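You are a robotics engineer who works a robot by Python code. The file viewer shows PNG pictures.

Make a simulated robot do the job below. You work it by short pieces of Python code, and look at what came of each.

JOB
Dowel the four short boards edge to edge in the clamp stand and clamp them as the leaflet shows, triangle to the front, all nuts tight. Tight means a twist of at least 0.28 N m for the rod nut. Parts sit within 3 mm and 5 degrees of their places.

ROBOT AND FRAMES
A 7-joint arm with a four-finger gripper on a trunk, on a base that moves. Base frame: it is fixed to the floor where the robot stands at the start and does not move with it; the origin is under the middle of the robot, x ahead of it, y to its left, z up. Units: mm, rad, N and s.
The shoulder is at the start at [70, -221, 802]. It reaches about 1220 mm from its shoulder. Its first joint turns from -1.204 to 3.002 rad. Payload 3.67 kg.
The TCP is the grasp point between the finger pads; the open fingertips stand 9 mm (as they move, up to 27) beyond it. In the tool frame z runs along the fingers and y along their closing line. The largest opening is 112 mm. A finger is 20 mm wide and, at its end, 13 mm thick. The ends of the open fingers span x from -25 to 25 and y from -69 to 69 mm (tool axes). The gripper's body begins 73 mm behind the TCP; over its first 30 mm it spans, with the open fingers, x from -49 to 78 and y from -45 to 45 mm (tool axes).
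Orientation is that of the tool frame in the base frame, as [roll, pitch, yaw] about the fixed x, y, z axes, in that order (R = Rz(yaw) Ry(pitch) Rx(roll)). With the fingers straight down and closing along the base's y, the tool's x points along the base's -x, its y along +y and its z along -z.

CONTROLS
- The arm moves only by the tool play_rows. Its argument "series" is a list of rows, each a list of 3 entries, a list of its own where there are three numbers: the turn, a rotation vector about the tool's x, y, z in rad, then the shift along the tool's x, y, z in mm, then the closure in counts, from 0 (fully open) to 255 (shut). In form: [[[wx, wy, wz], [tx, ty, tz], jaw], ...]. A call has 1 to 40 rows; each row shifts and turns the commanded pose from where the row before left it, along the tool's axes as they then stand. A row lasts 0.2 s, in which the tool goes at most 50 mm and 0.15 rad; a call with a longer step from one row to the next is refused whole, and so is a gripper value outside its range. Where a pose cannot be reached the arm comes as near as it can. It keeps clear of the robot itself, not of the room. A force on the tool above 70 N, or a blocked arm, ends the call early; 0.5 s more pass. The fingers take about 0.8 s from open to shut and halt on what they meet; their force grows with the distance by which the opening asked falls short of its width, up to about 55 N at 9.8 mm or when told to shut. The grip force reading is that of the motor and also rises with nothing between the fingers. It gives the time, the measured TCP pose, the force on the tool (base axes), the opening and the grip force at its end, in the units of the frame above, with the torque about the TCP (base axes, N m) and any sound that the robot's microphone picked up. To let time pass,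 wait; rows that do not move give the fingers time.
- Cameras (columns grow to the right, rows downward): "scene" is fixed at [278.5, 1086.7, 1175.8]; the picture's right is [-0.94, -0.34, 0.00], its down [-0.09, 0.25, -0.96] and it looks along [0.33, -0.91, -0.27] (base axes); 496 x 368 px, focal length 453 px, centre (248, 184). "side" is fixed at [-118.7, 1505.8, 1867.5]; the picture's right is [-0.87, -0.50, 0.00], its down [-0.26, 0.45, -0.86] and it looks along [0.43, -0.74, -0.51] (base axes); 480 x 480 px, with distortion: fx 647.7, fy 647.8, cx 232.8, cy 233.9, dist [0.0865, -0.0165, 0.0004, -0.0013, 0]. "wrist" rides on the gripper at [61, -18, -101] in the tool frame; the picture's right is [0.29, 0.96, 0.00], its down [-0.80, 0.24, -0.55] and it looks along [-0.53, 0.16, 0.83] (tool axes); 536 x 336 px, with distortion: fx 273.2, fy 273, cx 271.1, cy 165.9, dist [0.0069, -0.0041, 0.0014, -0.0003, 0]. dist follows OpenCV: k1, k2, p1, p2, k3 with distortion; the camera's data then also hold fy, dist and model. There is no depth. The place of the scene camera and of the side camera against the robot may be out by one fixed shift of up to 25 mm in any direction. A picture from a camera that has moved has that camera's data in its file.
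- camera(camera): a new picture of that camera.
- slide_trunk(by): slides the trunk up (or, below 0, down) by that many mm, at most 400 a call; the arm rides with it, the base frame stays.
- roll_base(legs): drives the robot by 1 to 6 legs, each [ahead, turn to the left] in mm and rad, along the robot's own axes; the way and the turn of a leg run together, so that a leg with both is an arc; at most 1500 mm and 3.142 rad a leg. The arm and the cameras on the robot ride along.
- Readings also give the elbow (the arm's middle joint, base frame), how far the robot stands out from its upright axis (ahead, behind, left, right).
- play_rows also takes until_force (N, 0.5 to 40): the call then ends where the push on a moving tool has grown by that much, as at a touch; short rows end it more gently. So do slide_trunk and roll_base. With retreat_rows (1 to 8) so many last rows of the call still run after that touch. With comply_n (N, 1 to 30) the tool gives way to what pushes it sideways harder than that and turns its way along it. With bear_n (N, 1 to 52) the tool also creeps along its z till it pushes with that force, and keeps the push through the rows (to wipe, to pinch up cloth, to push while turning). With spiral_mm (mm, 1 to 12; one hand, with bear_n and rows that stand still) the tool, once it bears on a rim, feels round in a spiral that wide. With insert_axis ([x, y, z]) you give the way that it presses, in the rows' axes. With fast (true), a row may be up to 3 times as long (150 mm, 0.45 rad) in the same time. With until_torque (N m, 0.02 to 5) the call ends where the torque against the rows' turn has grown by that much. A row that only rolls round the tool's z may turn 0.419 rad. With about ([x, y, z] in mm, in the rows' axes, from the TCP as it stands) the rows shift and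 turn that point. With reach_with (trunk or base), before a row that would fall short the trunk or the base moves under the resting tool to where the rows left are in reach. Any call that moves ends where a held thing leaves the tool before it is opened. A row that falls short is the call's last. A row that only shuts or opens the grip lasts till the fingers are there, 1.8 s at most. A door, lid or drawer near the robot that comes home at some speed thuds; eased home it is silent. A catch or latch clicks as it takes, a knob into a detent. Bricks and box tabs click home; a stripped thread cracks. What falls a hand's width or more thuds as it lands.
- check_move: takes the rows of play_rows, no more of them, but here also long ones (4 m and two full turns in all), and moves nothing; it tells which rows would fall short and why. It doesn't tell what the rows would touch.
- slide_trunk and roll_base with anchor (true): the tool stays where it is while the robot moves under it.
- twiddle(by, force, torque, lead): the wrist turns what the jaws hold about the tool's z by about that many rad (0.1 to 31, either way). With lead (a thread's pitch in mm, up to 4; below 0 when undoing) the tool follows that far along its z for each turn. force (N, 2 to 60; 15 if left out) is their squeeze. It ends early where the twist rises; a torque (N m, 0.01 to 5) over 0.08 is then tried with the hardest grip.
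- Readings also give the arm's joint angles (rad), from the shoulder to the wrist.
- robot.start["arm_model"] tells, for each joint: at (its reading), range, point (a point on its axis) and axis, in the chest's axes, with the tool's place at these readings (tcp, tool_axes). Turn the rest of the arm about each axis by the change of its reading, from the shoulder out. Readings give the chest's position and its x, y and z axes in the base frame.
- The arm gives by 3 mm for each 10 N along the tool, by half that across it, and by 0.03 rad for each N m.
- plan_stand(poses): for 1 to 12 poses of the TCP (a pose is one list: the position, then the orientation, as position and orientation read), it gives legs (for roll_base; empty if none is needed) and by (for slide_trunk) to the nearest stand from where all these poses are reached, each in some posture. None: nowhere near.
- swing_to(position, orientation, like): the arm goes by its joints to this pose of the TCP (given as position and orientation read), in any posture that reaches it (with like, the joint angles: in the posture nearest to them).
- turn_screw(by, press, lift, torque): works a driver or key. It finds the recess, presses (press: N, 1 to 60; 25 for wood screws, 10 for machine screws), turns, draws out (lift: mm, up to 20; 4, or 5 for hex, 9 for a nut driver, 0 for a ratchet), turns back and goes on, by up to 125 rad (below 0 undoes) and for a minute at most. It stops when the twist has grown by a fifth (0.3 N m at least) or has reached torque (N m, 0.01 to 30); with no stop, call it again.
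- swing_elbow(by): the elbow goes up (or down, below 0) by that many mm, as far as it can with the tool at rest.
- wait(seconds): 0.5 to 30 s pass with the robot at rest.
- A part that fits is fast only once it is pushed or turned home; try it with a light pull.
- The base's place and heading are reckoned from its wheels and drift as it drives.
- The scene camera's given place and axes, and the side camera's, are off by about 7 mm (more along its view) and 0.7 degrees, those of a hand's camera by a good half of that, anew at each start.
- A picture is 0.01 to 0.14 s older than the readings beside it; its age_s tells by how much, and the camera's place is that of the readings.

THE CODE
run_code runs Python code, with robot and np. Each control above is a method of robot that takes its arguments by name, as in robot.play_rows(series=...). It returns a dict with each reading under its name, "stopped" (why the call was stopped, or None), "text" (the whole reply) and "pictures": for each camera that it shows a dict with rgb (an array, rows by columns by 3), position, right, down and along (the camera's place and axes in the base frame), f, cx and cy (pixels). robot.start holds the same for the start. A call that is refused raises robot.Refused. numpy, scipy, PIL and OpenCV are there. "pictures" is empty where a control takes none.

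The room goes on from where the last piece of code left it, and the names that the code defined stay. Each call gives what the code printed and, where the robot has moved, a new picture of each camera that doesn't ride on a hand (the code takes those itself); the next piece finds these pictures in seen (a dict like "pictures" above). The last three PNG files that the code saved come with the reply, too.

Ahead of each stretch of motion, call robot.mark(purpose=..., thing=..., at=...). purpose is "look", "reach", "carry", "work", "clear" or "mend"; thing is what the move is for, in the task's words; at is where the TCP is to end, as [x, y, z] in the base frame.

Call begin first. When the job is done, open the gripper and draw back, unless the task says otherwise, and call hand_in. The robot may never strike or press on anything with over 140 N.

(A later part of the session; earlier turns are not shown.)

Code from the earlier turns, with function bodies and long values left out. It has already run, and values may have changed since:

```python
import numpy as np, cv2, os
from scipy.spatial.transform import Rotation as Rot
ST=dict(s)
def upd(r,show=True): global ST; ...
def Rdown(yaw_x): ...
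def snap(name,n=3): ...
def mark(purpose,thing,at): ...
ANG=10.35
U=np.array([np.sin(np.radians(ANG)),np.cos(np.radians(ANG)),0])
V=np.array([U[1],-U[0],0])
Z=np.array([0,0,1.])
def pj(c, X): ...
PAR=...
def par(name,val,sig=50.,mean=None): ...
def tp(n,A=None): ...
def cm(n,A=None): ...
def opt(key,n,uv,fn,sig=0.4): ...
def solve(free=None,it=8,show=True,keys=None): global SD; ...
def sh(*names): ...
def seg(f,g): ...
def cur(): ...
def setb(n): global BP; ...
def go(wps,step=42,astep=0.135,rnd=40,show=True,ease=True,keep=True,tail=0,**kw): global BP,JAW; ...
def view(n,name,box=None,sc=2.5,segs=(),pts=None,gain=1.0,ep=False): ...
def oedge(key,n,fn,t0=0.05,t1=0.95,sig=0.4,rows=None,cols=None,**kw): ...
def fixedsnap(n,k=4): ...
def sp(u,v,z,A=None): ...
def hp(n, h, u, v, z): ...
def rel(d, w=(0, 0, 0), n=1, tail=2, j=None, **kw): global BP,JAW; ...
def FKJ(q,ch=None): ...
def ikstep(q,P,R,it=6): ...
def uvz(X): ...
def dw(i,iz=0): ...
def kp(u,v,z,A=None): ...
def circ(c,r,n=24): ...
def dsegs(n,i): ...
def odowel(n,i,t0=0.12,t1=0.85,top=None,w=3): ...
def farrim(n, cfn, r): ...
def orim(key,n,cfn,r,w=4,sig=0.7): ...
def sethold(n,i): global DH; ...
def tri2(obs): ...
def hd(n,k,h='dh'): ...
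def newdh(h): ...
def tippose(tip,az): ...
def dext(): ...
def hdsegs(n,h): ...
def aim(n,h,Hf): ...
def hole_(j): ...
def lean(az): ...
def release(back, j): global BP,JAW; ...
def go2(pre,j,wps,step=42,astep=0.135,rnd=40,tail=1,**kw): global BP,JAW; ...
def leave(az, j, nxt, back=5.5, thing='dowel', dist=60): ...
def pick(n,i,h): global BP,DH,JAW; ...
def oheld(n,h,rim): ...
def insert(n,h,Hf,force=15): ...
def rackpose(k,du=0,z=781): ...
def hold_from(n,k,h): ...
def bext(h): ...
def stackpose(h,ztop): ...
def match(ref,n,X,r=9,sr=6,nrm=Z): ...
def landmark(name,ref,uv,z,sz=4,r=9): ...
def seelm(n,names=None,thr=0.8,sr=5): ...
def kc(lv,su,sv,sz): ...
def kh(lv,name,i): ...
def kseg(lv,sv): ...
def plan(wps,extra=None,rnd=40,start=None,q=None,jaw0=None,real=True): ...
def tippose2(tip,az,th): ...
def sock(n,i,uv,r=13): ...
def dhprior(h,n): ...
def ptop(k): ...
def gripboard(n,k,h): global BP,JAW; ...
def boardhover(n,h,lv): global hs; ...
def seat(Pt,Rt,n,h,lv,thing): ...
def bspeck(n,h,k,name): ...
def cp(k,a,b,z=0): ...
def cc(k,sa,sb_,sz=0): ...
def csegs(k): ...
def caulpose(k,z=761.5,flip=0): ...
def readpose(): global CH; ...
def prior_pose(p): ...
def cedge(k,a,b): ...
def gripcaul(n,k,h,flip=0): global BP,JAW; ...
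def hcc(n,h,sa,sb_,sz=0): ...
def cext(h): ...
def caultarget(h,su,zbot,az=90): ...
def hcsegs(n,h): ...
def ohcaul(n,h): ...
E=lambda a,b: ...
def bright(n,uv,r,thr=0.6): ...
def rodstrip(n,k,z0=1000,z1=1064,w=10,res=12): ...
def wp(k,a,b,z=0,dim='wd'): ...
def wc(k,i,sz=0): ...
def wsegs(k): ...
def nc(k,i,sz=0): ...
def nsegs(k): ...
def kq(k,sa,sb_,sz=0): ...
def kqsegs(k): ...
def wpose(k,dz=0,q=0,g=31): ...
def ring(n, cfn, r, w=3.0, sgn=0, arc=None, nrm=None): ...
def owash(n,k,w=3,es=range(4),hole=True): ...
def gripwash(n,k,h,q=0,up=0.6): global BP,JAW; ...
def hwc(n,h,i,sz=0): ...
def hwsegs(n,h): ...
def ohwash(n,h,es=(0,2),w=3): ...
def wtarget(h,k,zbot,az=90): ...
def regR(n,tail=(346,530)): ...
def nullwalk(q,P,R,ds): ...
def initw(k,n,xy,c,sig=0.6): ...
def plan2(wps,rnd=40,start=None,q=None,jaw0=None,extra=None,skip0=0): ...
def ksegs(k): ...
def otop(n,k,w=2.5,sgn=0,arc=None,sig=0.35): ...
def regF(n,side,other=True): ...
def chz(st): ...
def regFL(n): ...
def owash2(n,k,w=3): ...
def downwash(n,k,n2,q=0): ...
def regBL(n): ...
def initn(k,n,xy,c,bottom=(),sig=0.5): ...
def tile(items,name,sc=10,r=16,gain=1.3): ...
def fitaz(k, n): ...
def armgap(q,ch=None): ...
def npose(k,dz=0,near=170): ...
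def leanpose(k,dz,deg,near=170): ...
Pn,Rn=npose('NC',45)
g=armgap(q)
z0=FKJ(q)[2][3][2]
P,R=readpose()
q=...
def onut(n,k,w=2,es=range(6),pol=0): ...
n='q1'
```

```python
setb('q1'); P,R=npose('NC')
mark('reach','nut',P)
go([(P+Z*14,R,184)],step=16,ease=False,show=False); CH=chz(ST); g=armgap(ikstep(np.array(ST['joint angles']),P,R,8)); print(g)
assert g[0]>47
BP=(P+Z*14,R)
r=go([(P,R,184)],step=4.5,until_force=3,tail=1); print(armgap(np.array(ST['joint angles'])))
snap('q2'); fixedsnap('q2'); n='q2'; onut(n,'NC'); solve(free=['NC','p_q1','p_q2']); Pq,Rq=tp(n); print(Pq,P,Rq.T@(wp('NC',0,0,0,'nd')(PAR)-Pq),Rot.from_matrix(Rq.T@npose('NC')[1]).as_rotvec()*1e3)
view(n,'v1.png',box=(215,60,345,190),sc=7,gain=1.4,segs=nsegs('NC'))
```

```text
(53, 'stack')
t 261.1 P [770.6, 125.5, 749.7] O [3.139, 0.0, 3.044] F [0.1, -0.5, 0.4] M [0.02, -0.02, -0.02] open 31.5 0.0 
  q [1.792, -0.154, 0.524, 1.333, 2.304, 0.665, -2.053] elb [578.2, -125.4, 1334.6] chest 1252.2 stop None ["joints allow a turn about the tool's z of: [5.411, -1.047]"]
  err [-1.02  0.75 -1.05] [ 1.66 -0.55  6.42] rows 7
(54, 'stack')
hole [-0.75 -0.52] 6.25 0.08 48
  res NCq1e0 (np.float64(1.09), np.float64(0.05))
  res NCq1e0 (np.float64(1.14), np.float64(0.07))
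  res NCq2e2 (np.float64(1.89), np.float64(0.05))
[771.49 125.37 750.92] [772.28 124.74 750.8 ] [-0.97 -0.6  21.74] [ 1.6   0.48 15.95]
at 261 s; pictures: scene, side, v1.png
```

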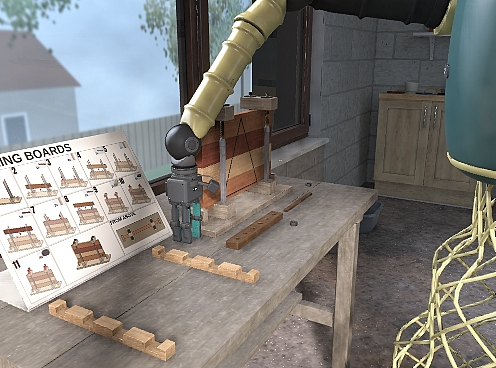

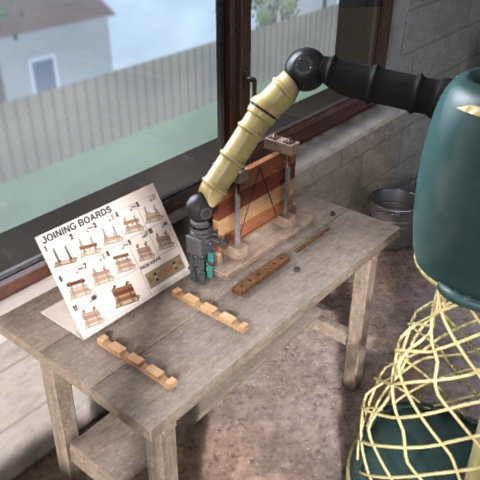

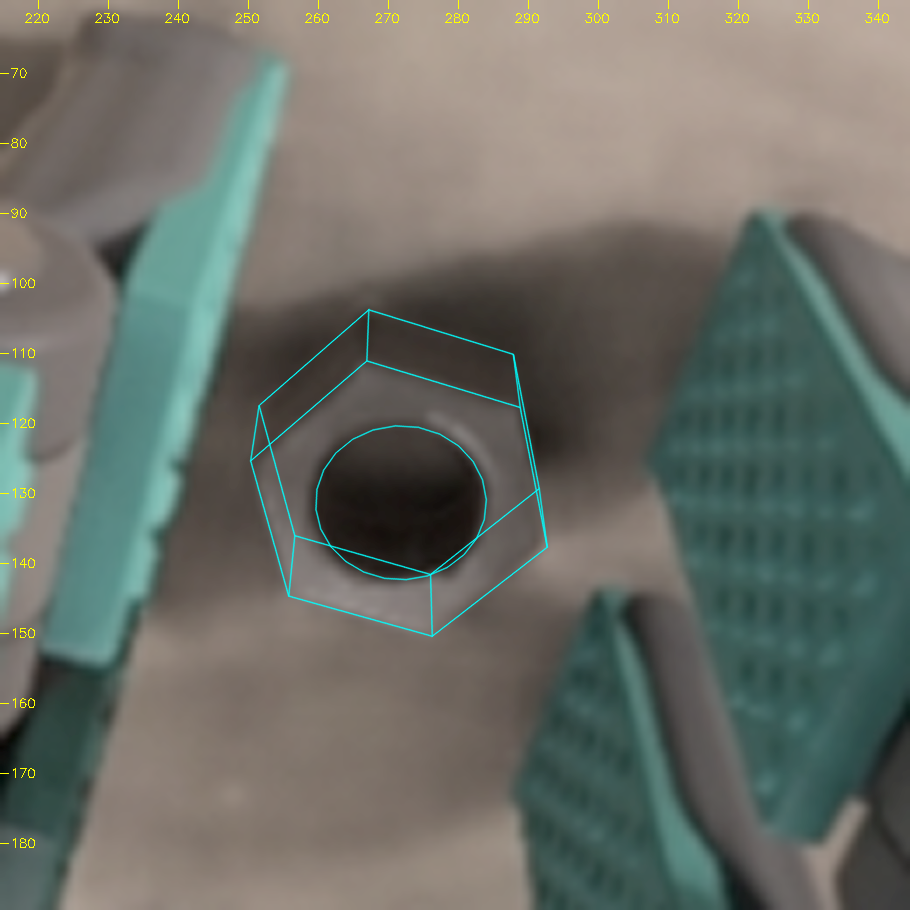

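```python
r=robot.play_rows(series=[[[0,0,0.012],[-0.8,-0.3,0],198],[[0,0,0],[0,0,0],222],[[0,0,0],[0,0,0],255]]); upd(r); JAW=255; BP=None
snap('q3'); n='q3'
par('hnC',[0,0,21.7,0,0,0],[1,.5,.6,15,15,150])
def hnc(n,h,i,sz=0): a=np.radians(60*i+30); return hp(n,h,lambda A:np.cos(a)*A['nd'][0]/.866,lambda A:np.sin(a)*A['nd'][0]/.866,lambda A:-sz*A['nd'][1])
def hnsegs(n,h): return [(hnc(n,h,i,s)(PAR),hnc(n,h,i+1,s)(PAR)) for i in range(6) for s in(0,1)]+[(hnc(n,h,i)(PAR),hnc(n,h,i,1)(PAR)) for i in range(6)]+circ(hp(n,h,0,0,0)(PAR),6.15)
view(n,'v1.png',box=(215,60,345,190),sc=7,gain=1.5,segs=hnsegs(n,'hnC')); view(n,'v2.png',box=(215,60,345,190),sc=7,gain=1.6)
```

```text
t 262.2 P [772.2, 125.8, 749.4] O [3.141, -0.001, 3.027] F [-0.1, 0.4, 0.8] M [-0.01, -0.01, 0.0] open 16.1 54.3 
  q [1.791, -0.154, 0.524, 1.33, 2.307, 0.667, -2.042] elb [576.7, -123.2, 1331.3] chest 1252.2 stop None ['mean force: [0.11, -0.37, 0.36]', "joints allow a turn about the tool's z of: [5.236, -1.047]"]
at 262 s; pictures: scene, side, v1.png, v2.png
```

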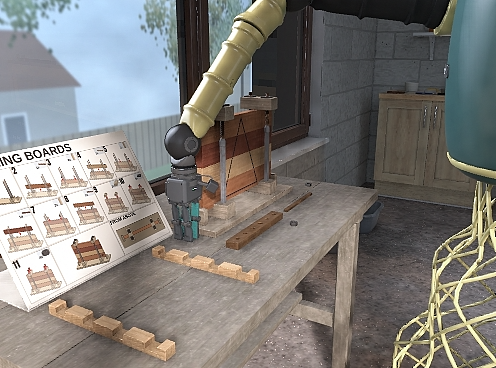

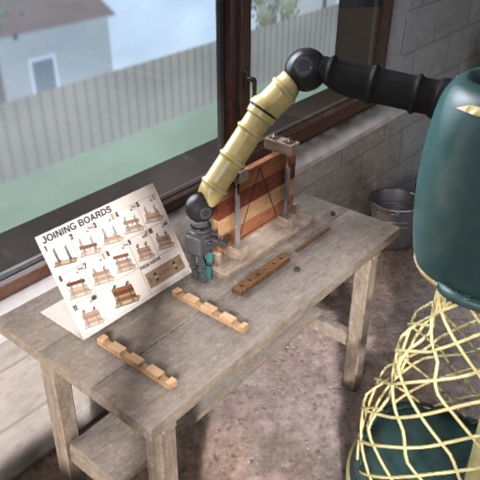

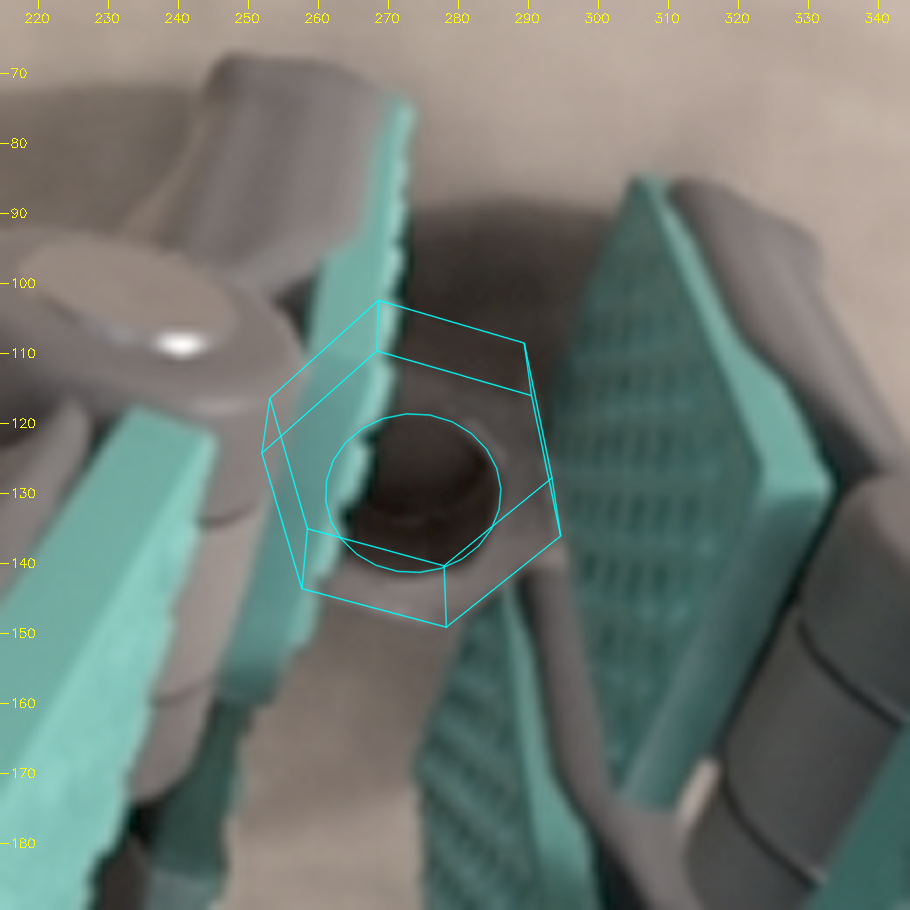

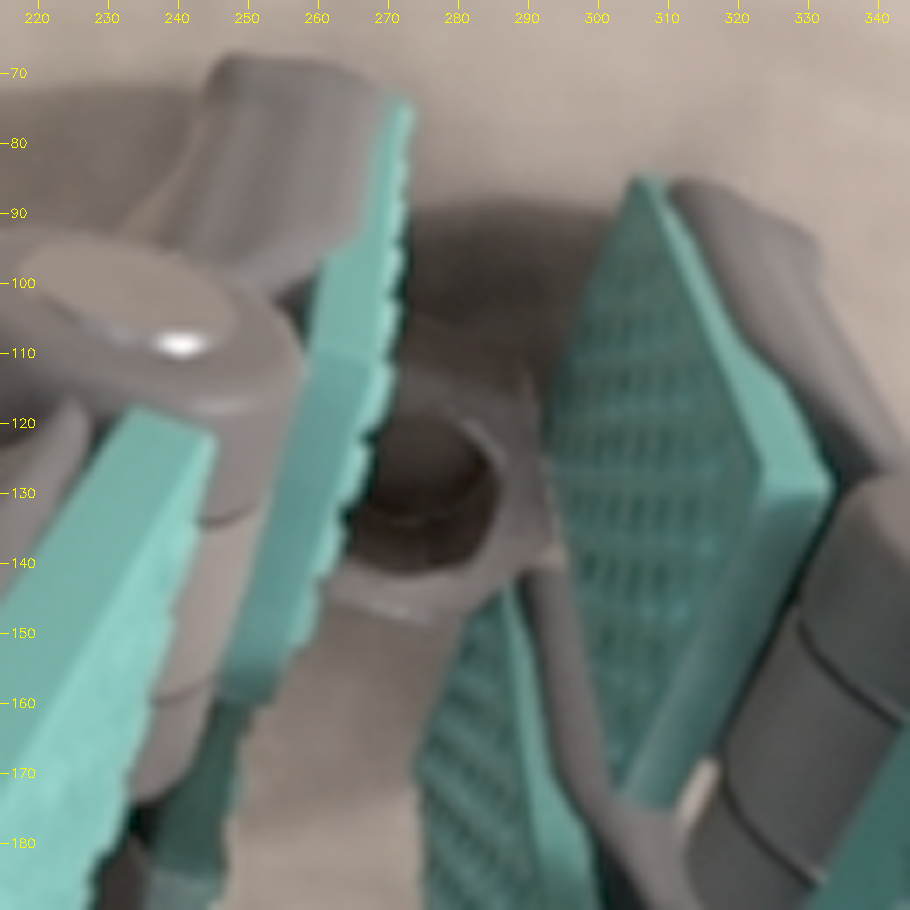

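```python
def ntarget(h,k,zbot,az=90):
    H=PAR[h]; R=Rdown(90-ANG+az); T=PAR['t'+k]
    return np.array([T[0],T[1],zbot+PAR['nd'][1]])-R@H[:3],R
CH=chz(ST); P0,R0=cur(); Pt,Rt=ntarget('hnC','LB',1070)
wps=[(P0+Z*120+U*4,R0),(sp(280,-10,1110),Rt),(sp(170,22,1145),Rt),(Pt+Z*36,Rt),(Pt,Rt)]
plan2(wps,rnd=50)
mark('carry','nut',ntarget('hnC','LB',1057)[0])
go(wps,rnd=50,tail=1)
snap('q4'); n='q4'
view(n,'v1.png',segs=hnsegs(n,'hnC')+ksegs('kL'))
```

```text
clear {'plate': (23.7, 0), 'stack': (32.4, 0), 'table': (17.2, 0), 'caulL': (31.2, 36), 'leaf0': (31.8, 1), 'leaf1': (35.9, 0), 'leaf2': (39.2, 1), 'LB': (16.7, 36), 'LF': (34.3, 36)} of 37
arm (60, 'stack') margins [0.65 0.25 1.85 0.91 0.38 0.96 0.81] end [ 2.28  0.21  0.63  1.6   2.41  0.99 -2.18] elbow [ 478. -309. 1565.]
every row is in reach
t 265.9 P [791.2, -38.4, 1101.5] O [3.139, 0.003, 2.966] F [-0.2, 0.3, 0.0] M [0.0, -0.02, -0.01] open 16.1 54.6 
  q [2.274, 0.218, 0.634, 1.613, 2.391, 0.976, -2.176] elb [480.3, -314.9, 1567.1] chest 1258.9 stop None ["joints allow a turn about the tool's z of: [5.411, -1.047]"]
  err [-0.48 -3.96  0.02] [ 1.27 -3.59  3.57] rows 16
at 266 s; pictures: scene, side, v1.png
```

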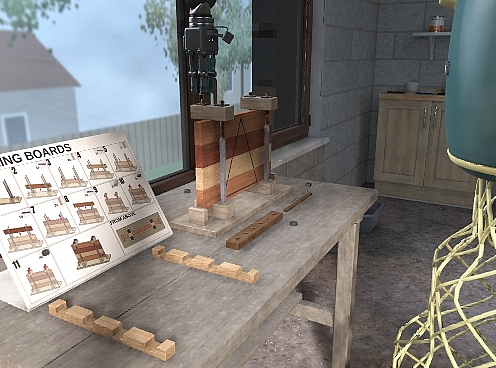

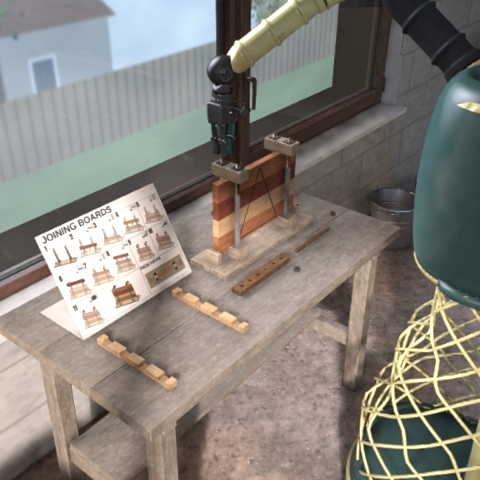

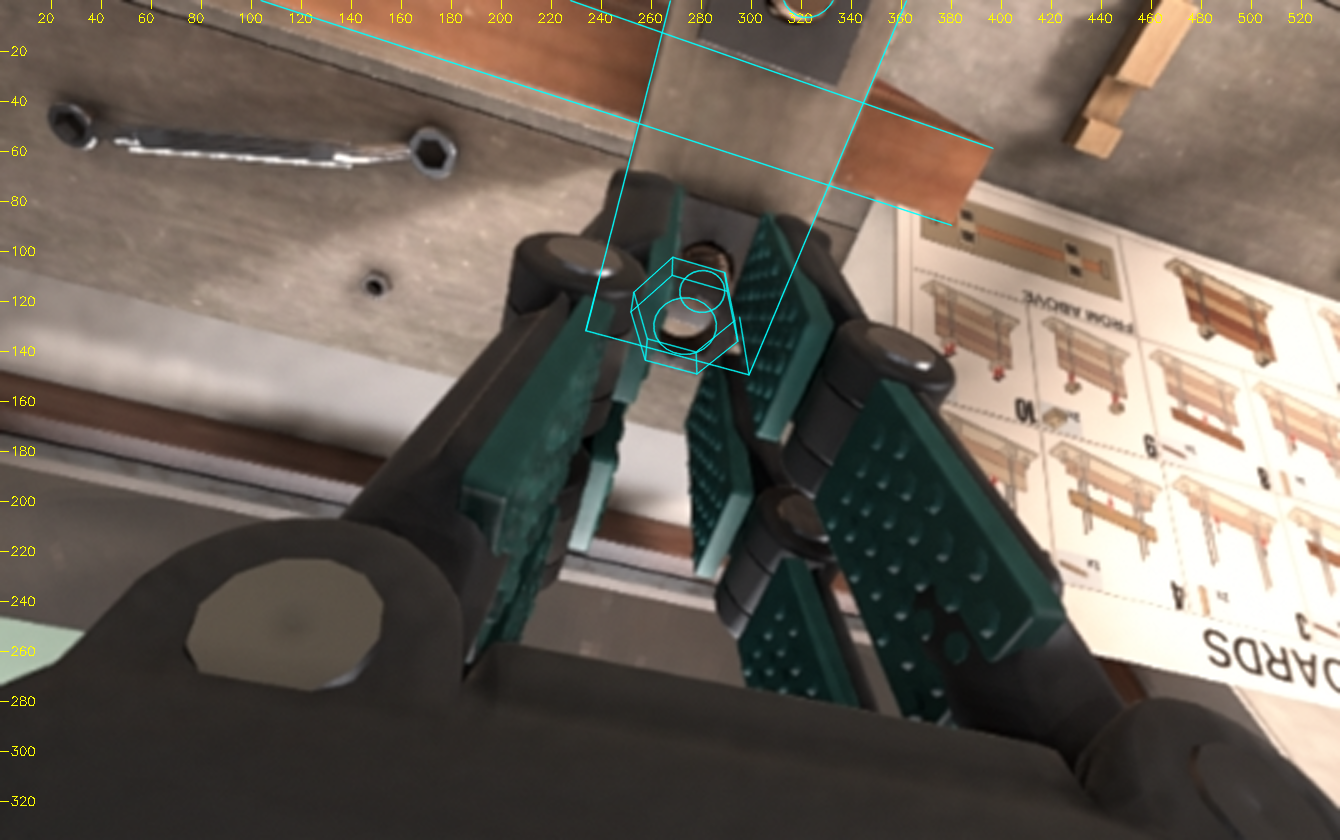

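```python
n='q4'
def regBL(n):
    c=lambda f:pj(cm(n),f(PAR))[0][0]
    oedge(n+'e1',n,kseg(3,1),0.02,0.98,cols=(110,243),w=4); oedge(n+'e1b',n,kseg(3,1),0.002,0.98,cols=(338,c(kc(3,1,1,0))-4),w=4)
    oedge(n+'e2b',n,kseg(3,-1),0.002,0.98,cols=(352,c(kc(3,1,-1,0))-18),w=3); oedge(n+'e2',n,kseg(3,-1),0.02,0.98,cols=(224,254),w=4)
    oedge(n+'e3',n,seg(kc(3,1,1,0),kc(3,1,-1,0)),0.1,0.9,w=4)
regBL(n); solve(free=['p_q4']); sh('p_q4')
u,r_,s_,m_=ring('q3',hp('q3','hnC',0,0,0),6.2,2,sgn=1,arc=(-70,150)); print(u-pj(cm('q3'),hp('q3','hnC',0,0,0)(PAR))[0],r_,s_,m_); opt('hnCq3',"q3",u,hp('q3','hnC',0,0,0),0.5); solve(free=['hnC']); sh('hnC')
print('nut bottom',uvz(hp(n,'hnC',0,0,-9.5)(PAR)),'rod',uvz(PAR['tLB']), Rot.from_matrix(tp(n)[1]@Rt.T).as_rotvec()*1e3)
view(n,'v1.png',box=(245,75,320,160),sc=11,gain=1.6,segs=hnsegs(n,'hnC')+ksegs('kL')); view(n,'v2.png',box=(245,75,320,160),sc=11,gain=1.6)
```

```text
p_q4 [ 0.34 -0.49  0.56 -0.13 -0.17 -0.92] +- [0.17 0.3  0.5  1.25 1.28 0.95]
[-0.39  0.59] 6.275635270446449 0.10391531035282497 34
hnC [-0.32 -0.08 21.66  0.    0.    0.  ] +- [  0.36   0.23   0.57  15.    15.   150.  ]
nut bottom [ 125.06   30.51 1070.25] rod [ 129.71   29.92 1058.87] [ 0.67 -3.89  2.24]
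at 266 s; pictures: v1.png, v2.png
```

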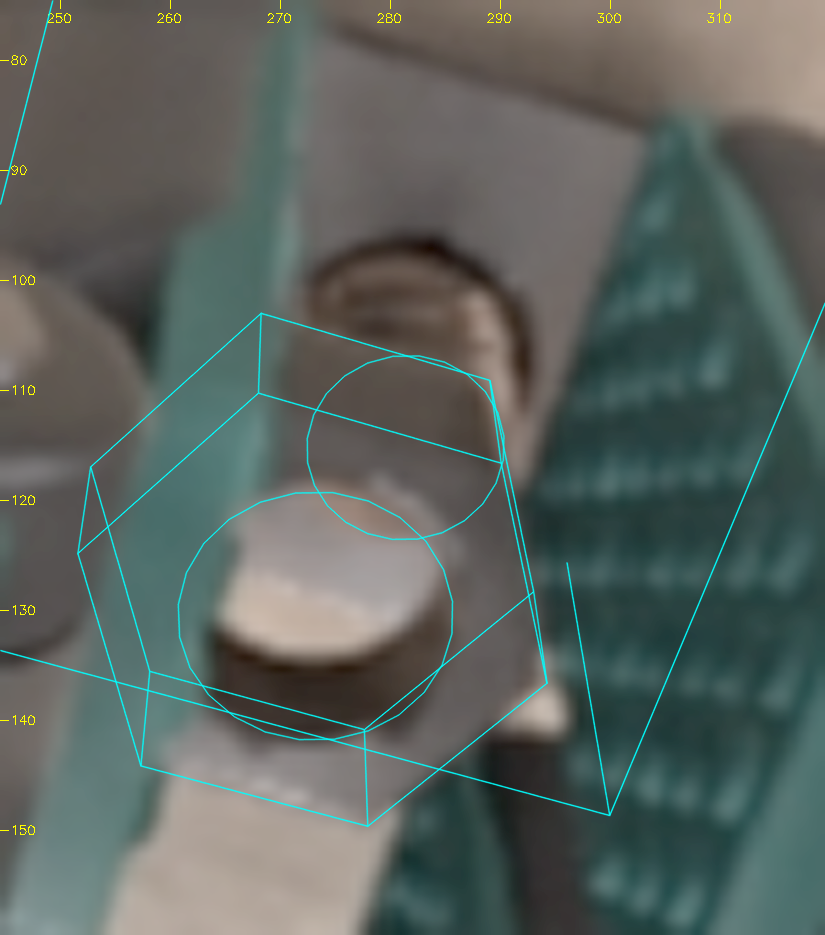

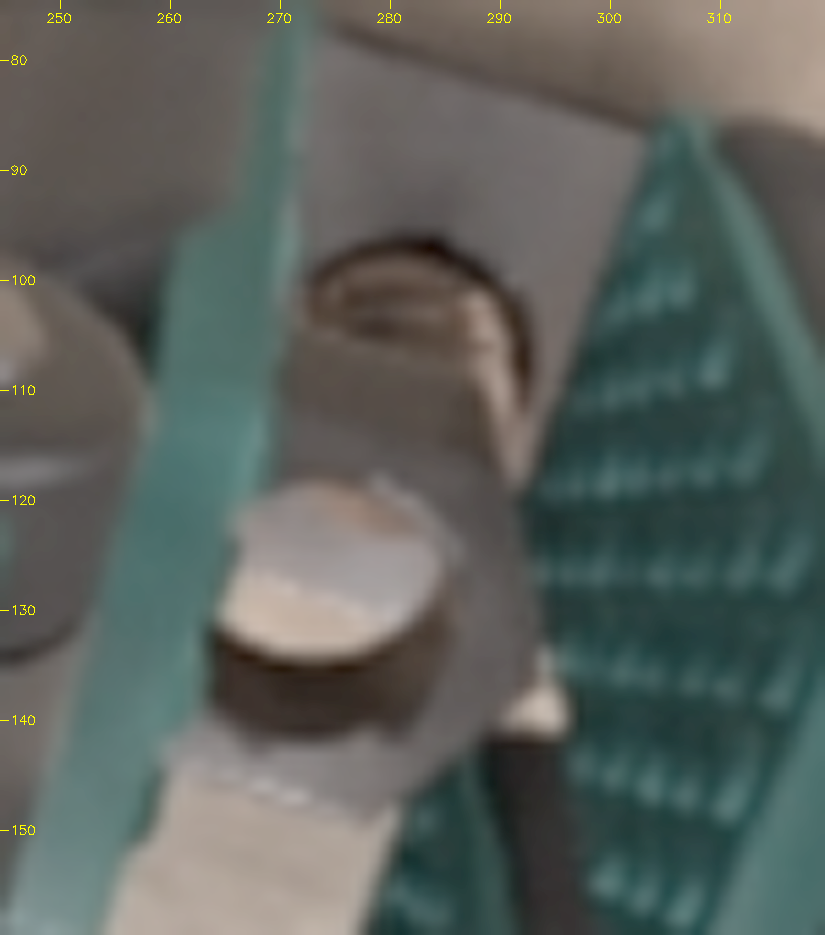

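```python
PAR['hnC'][:2]=[-0.15,0]; setb('q4'); Pa,Rt=ntarget('hnC','LB',1062)
r=go([(Pa+Z*6,Rt),(Pa,Rt)],step=3,rnd=0,ease=False,tail=1)
snap('q5'); n='q5'; regBL(n); solve(free=['p_q5']); sh('p_q5')
print('nut bottom',uvz(hp(n,'hnC',0,0,-9.5)(PAR)),'rod',uvz(PAR['tLB']), Rot.from_matrix(tp(n)[1]@Rt.T).as_rotvec()*1e3)
view(n,'v1.png',box=(245,75,320,160),sc=11,gain=1.6,segs=hnsegs(n,'hnC')+ksegs('kL'))
```

```text
t 266.9 P [793.0, -31.4, 1093.6] O [3.139, 0.003, 2.966] F [-0.8, 0.0, -0.8] M [-0.02, 0.03, 0.0] open 16.1 53.9 
  q [2.265, 0.204, 0.632, 1.607, 2.395, 0.965, -2.173] elb [483.2, -304.4, 1563.7] chest 1258.9 stop None ["joints allow a turn about the tool's z of: [5.411, -1.047]"]
  err [1.09 3.03 0.68] [ 1.85 -3.95  4.  ] rows 5
p_q5 [-0.31 -0.62 -0.02 -0.18  0.05 -0.02] +- [0.16 0.29 0.5  1.26 1.28 0.96]
nut bottom [ 131.71   30.53 1062.76] rod [ 129.71   29.92 1058.87] [ 1.37 -3.5   3.43]
at 267 s; pictures: scene, side, v1.png
```

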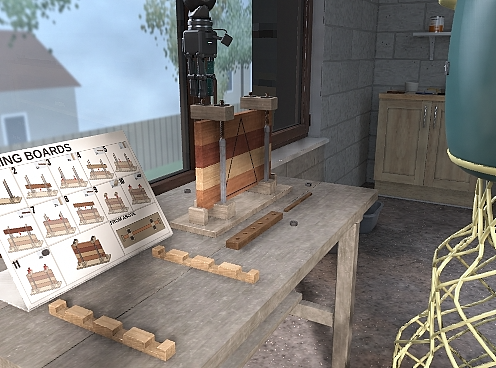

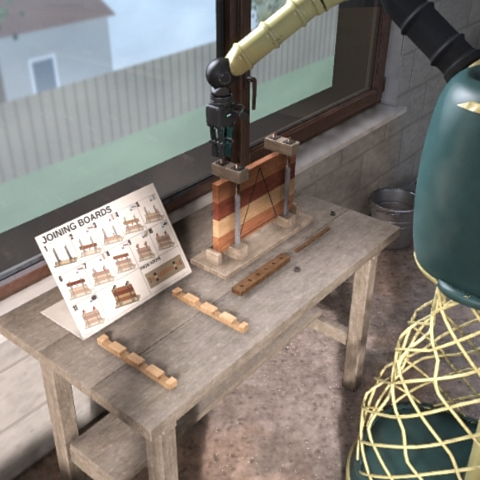

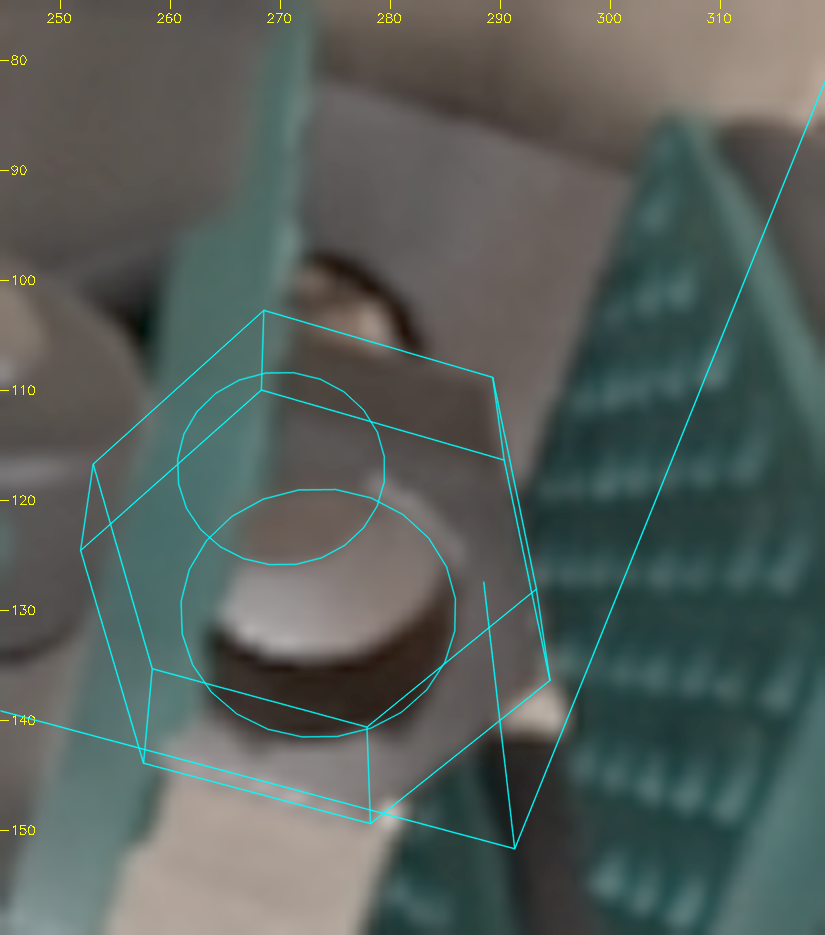

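```python
def noff(n,h,k): W=hp(n,h,0,0,-PAR['nd'][1])(PAR); d=PAR['t'+k]-W; print(n,'nut bottom',uvz(W),'to rod (u,v)',round(d@U,2),round(d@V,2)); d[2]=0; return W,d
W,d=noff('q5','hnC','LB'); setb('q5')
r=rel(0.55*d-Z*(W[2]-1060.0),n=2,tail=1,until_force=3)
snap('q6'); n='q6'; regBL(n); solve(free=['p_q6']); W,d=noff(n,'hnC','LB')
view(n,'v1.png',box=(245,75,320,160),sc=11,gain=1.6,segs=hnsegs(n,'hnC')+ksegs('kL'))
```

```text
q5 nut bottom [ 131.71   30.53 1062.78] to rod (u,v) -2.0 -0.61
t 267.7 P [790.4, -34.5, 1089.5] O [3.139, 0.003, 2.966] F [-0.3, -1.1, 0.4] M [0.01, 0.01, -0.01] open 16.1 53.8 
  q [2.264, 0.208, 0.628, 1.613, 2.389, 0.96, -2.169] elb [482.5, -307.5, 1566.4] chest 1259.0 stop None ["joints allow a turn about the tool's z of: [5.411, -1.047]"]
q6 nut bottom [ 129.32   29.08 1059.81] to rod (u,v) 0.39 0.84
at 268 s; pictures: scene, side, v1.png
```

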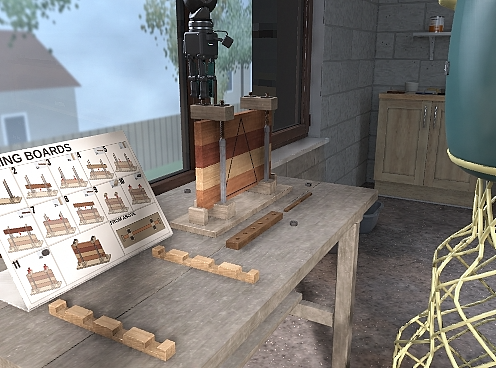

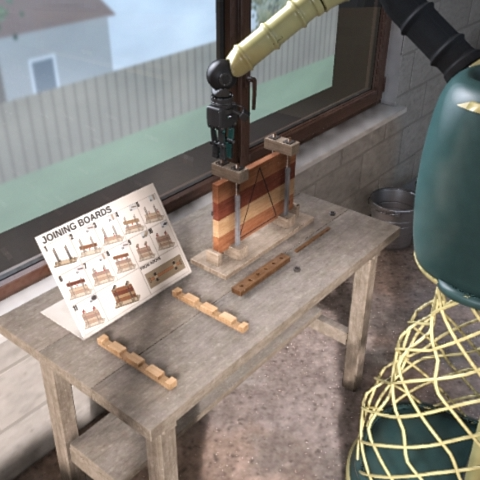

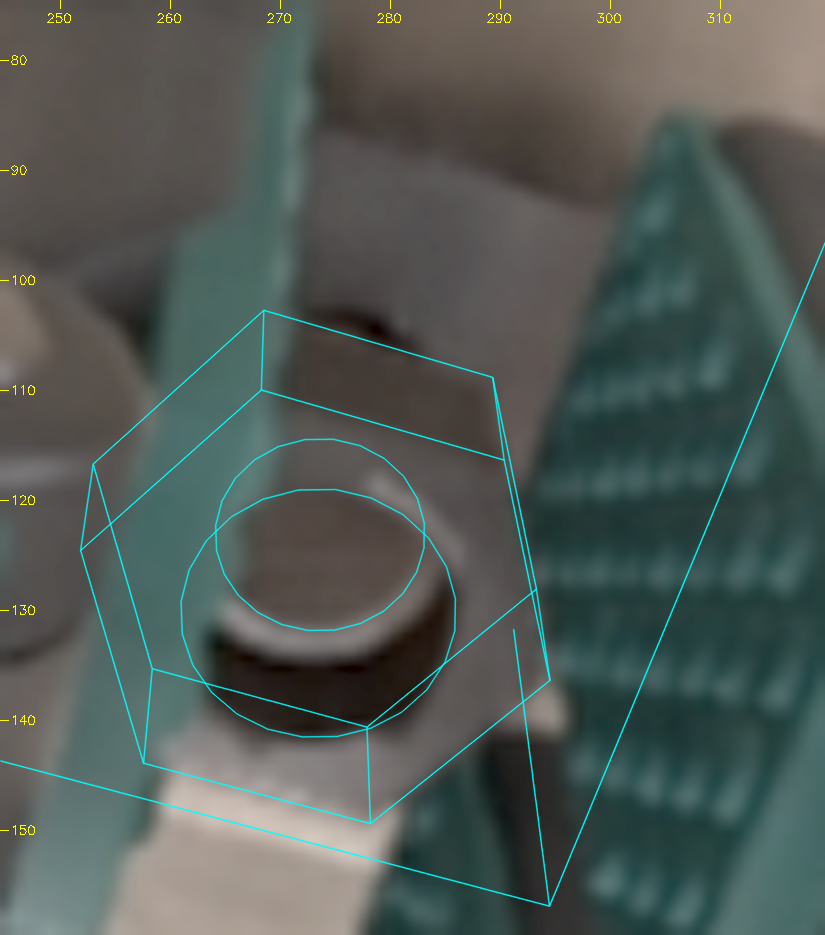

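```python
mark('work','nut',ntarget('hnC','LB',1046.2)[0])
r=rel(0.3*d-Z*6,n=6,tail=1,until_force=4)
snap('q7'); n='q7'; regBL(n); solve(free=['p_q7']); W,d=noff(n,'hnC','LB')
view(n,'v1.png',box=(245,75,320,160),sc=11,gain=1.6,segs=hnsegs(n,'hnC')+ksegs('kL'))
```

```text
t 269.3 P [791.0, -33.9, 1086.2] O [3.141, 0.003, 2.966] F [-0.1, -0.2, 0.4] M [-0.11, 0.02, -0.02] open 16.1 54.0 
  q [2.258, 0.204, 0.628, 1.611, 2.386, 0.956, -2.168] elb [486.4, -305.5, 1561.7] chest 1259.0 stop stopped in row 5: the force on the tool changed by as much as was asked; the commanded pose now lies on the row's line, as far along as the tool got ["joints allow a turn about the tool's z of: [5.411, -1.047]", "stopped in row 5: the force on the tool changed by as much as was asked; the commanded pose now lies on the row's line, as far along as the tool got"]
q7 nut bottom [ 129.62   29.69 1055.79] to rod (u,v) 0.08 0.23
at 269 s; pictures: scene, side, v1.png
```

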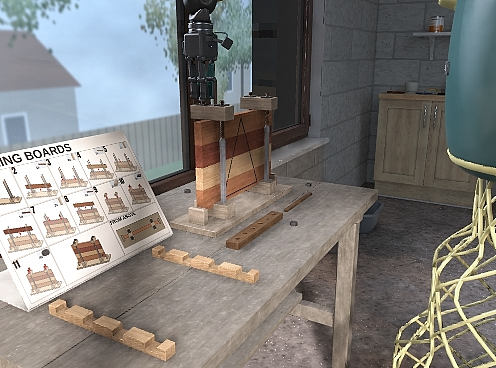

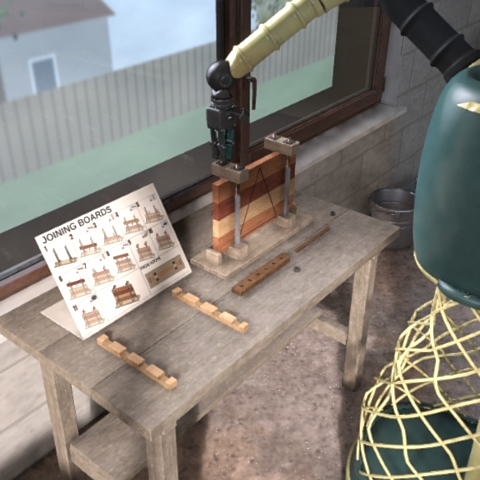

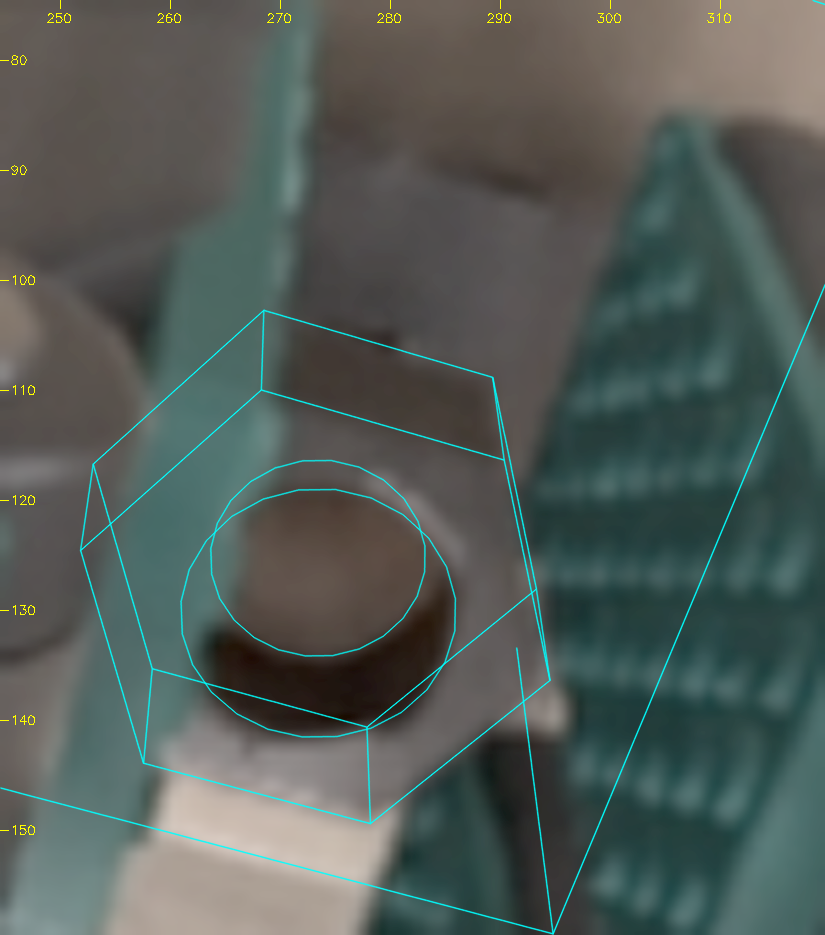

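```python
r=robot.play_rows(series=[[[0,0,0.4],[0,0,0],255]]*12+[[[0,0,0],[0,0,0],255]],bear_n=4,until_torque=0.15); upd(r); BP=None
snap('q8'); n='q8'; print(uvz(hp(n,'hnC',0,0,-9.5)(PAR)))
view(n,'v1.png',segs=hnsegs(n,'hnC')+ksegs('kL'),gain=1.3)
```

```text
t 273.3 P [790.1, -34.6, 1085.2] O [-3.137, 0.002, -1.846] F [-0.7, -2.0, 3.2] M [-0.01, 0.01, 0.03] open 16.1 54.2 
  q [2.384, -0.047, 0.321, 1.611, 2.882, 0.805, 2.297] elb [450.3, -186.5, 1610.9] chest 1259.0 stop None ["joints allow a turn about the tool's z of: [0.698, -5.934]"]
[ 130.06   30.27 1053.84]
at 273 s; pictures: scene, side, v1.png
```

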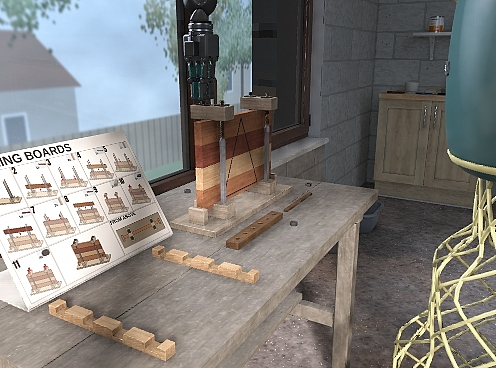

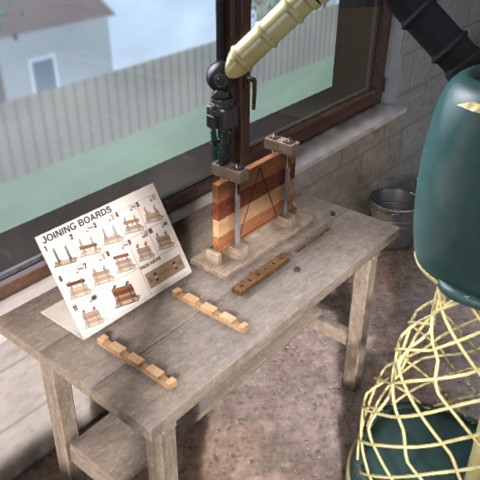

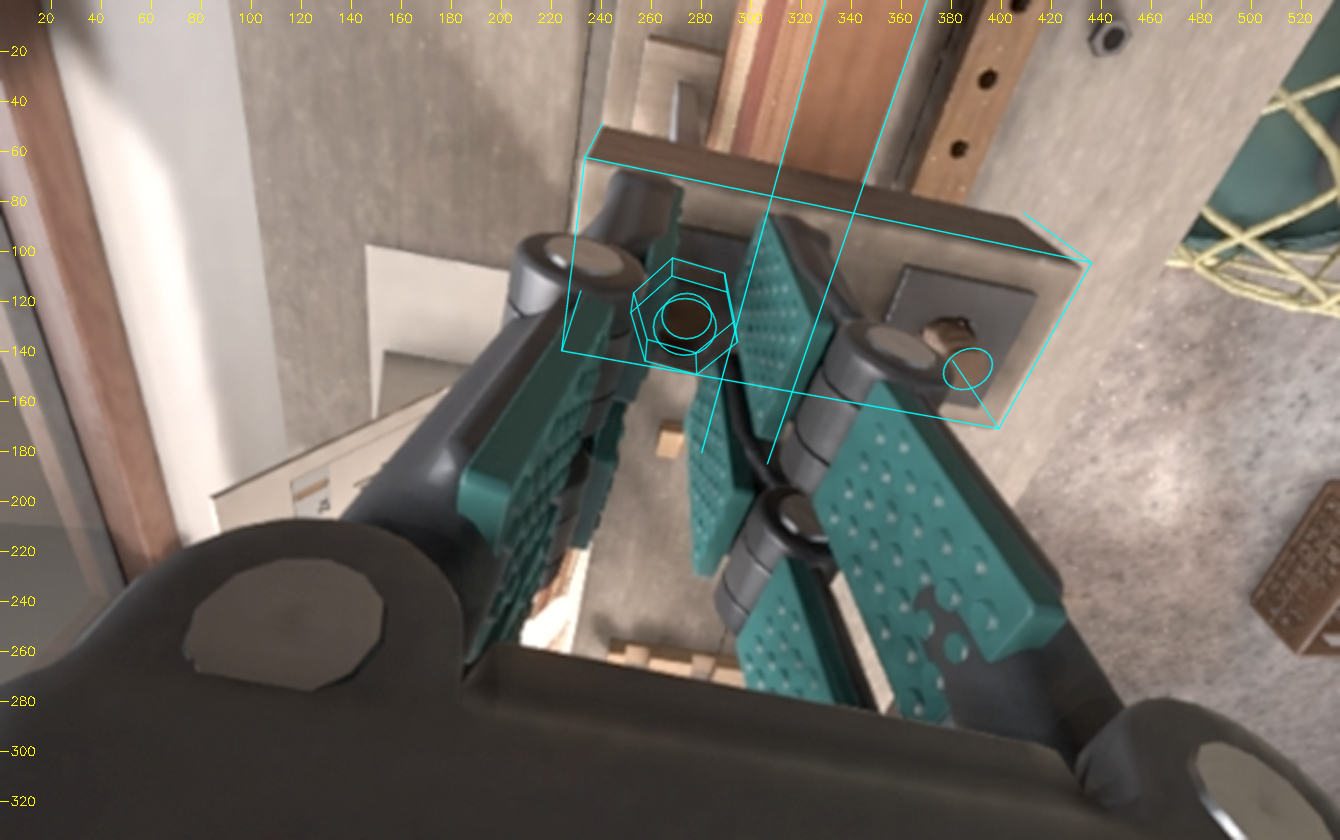

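```python
r=rel(Z*1.9,n=1,tail=3); print(r['text'])
snap('q9'); print(uvz(hp('q9','hnC',0,0,-9.5)(PAR)))
tile([(n,hp(n,'hnC',0,0,0)(PAR),[]) for n in('q7','q8','q9')],'v1.png',r=22,sc=10,gain=1.9)
```

```text
t 274.2 P [790.1, -34.7, 1085.2] O [-3.139, 0.0, -1.841] F [0.0, 0.1, 0.5] M [-0.01, -0.02, -0.01] open 16.1 54.4 
  q [2.379, -0.03, 0.34, 1.613, 2.847, 0.81, 2.318] elb [451.8, -195.4, 1608.3] chest 1259.4 stop None ['mean force: [-0.19, -0.18, 1.13]', "joints allow a turn about the tool's z of: [0.698, -5.934]"]
time: 274.2
position: [790.1, -34.7, 1085.2]
orientation: [-3.139, 0.0, -1.841]
force: [0.0, 0.1, 0.5]
mean force: [-0.19, -0.18, 1.13]
moment: [-0.01, -0.02, -0.01]
opening: 16.1
grip_force: 54.4
joint angles: [2.379, -0.03, 0.34, 1.613, 2.847, 0.81, 2.318]
elbow: [451.8, -195.4, 1608.3]
joints allow a turn about the tool's z of: [0.698, -5.934]
trunk travel left (down, up): [-707.0, 133.0]
robot x, y, heading: [3.7, -1.3, -0.004]
stands out: [859.0, 280.0, 300.0, 300.0]
chest position: [-0.8, -0.2, 1259.4]
chest axes: [[1.0, 0.0001, -0.0001], [-0.0001, 1.0, 0.0003], [0.0001, -0.0003, 1.0]]
[ 130.05   29.67 1053.75]
at 274 s; pictures: scene, side, v1.png
```

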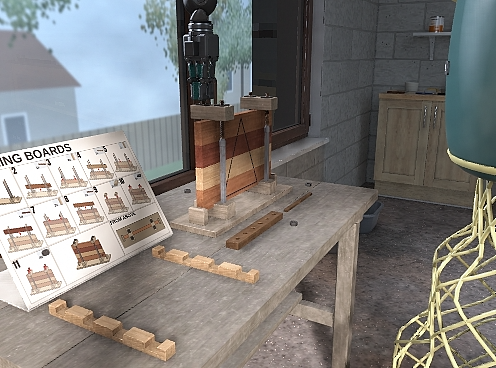

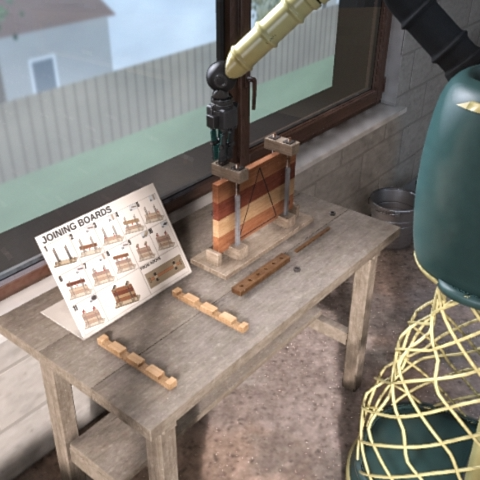

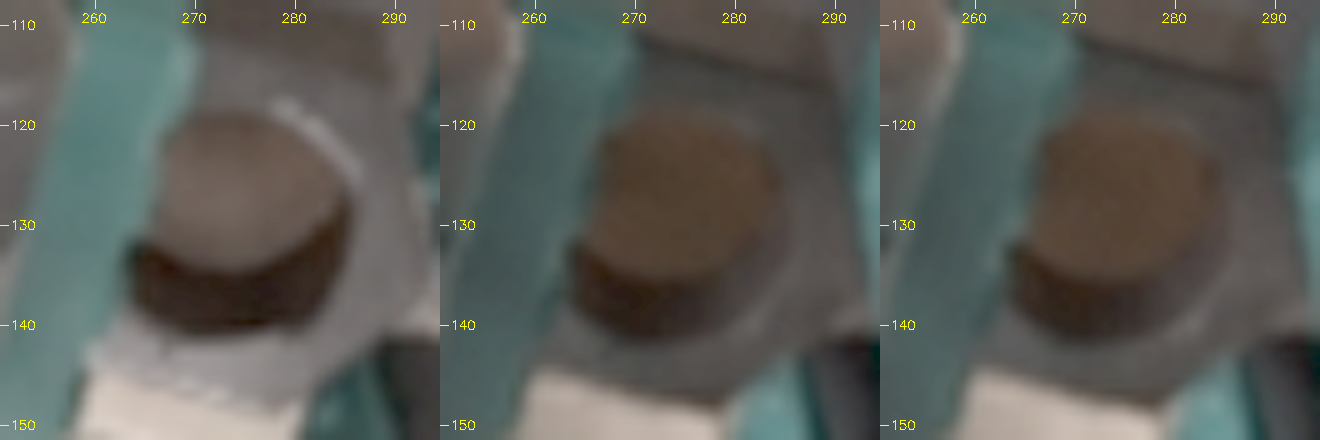

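```python
r=robot.twiddle(by=18,lead=1.75,force=15,torque=0.07); upd(r); BP=None; print(r['text'])
JAW=int(round(255*(1-ST['opening']/112)))
snap('q10'); n='q10'
view(n,'v1.png',segs=ksegs('kL'),gain=1.3); print(uvz(tp(n)[0]))
```

```text
t 335.0 P [792.2, -34.1, 1080.7] O [-3.132, 0.014, -1.024] F [0.2, -1.2, -0.7] M [-0.03, -0.01, 0.0] open 24.8 0.0 
  q [2.157, 0.314, 0.791, 1.614, 2.201, 1.049, 1.925] elb [503.5, -361.2, 1514.5] chest 1259.4 stop None ['mean force: [0.26, -0.48, 0.3]', 'fingers rolled: 17.994', 'strokes: 7']
time: 335.0
position: [792.2, -34.1, 1080.7]
orientation: [-3.132, 0.014, -1.024]
force: [0.2, -1.2, -0.7]
mean force: [0.26, -0.48, 0.3]
moment: [-0.03, -0.01, 0.0]
opening: 24.8
grip_force: 0.0
joint angles: [2.157, 0.314, 0.791, 1.614, 2.201, 1.049, 1.925]
elbow: [503.5, -361.2, 1514.5]
trunk travel left (down, up): [-708.0, 132.0]
robot x, y, heading: [3.7, -1.3, -0.004]
stands out: [863.0, 280.0, 300.0, 452.0]
chest position: [-0.7, -0.3, 1259.4]
chest axes: [[1.0, 0.0, -0.0003], [0.0, 1.0, 0.0004], [0.0003, -0.0004, 1.0]]
fingers rolled: 17.994
strokes: 7
[ 129.73   30.32 1080.12]
at 335 s; pictures: scene, side, v1.png
```

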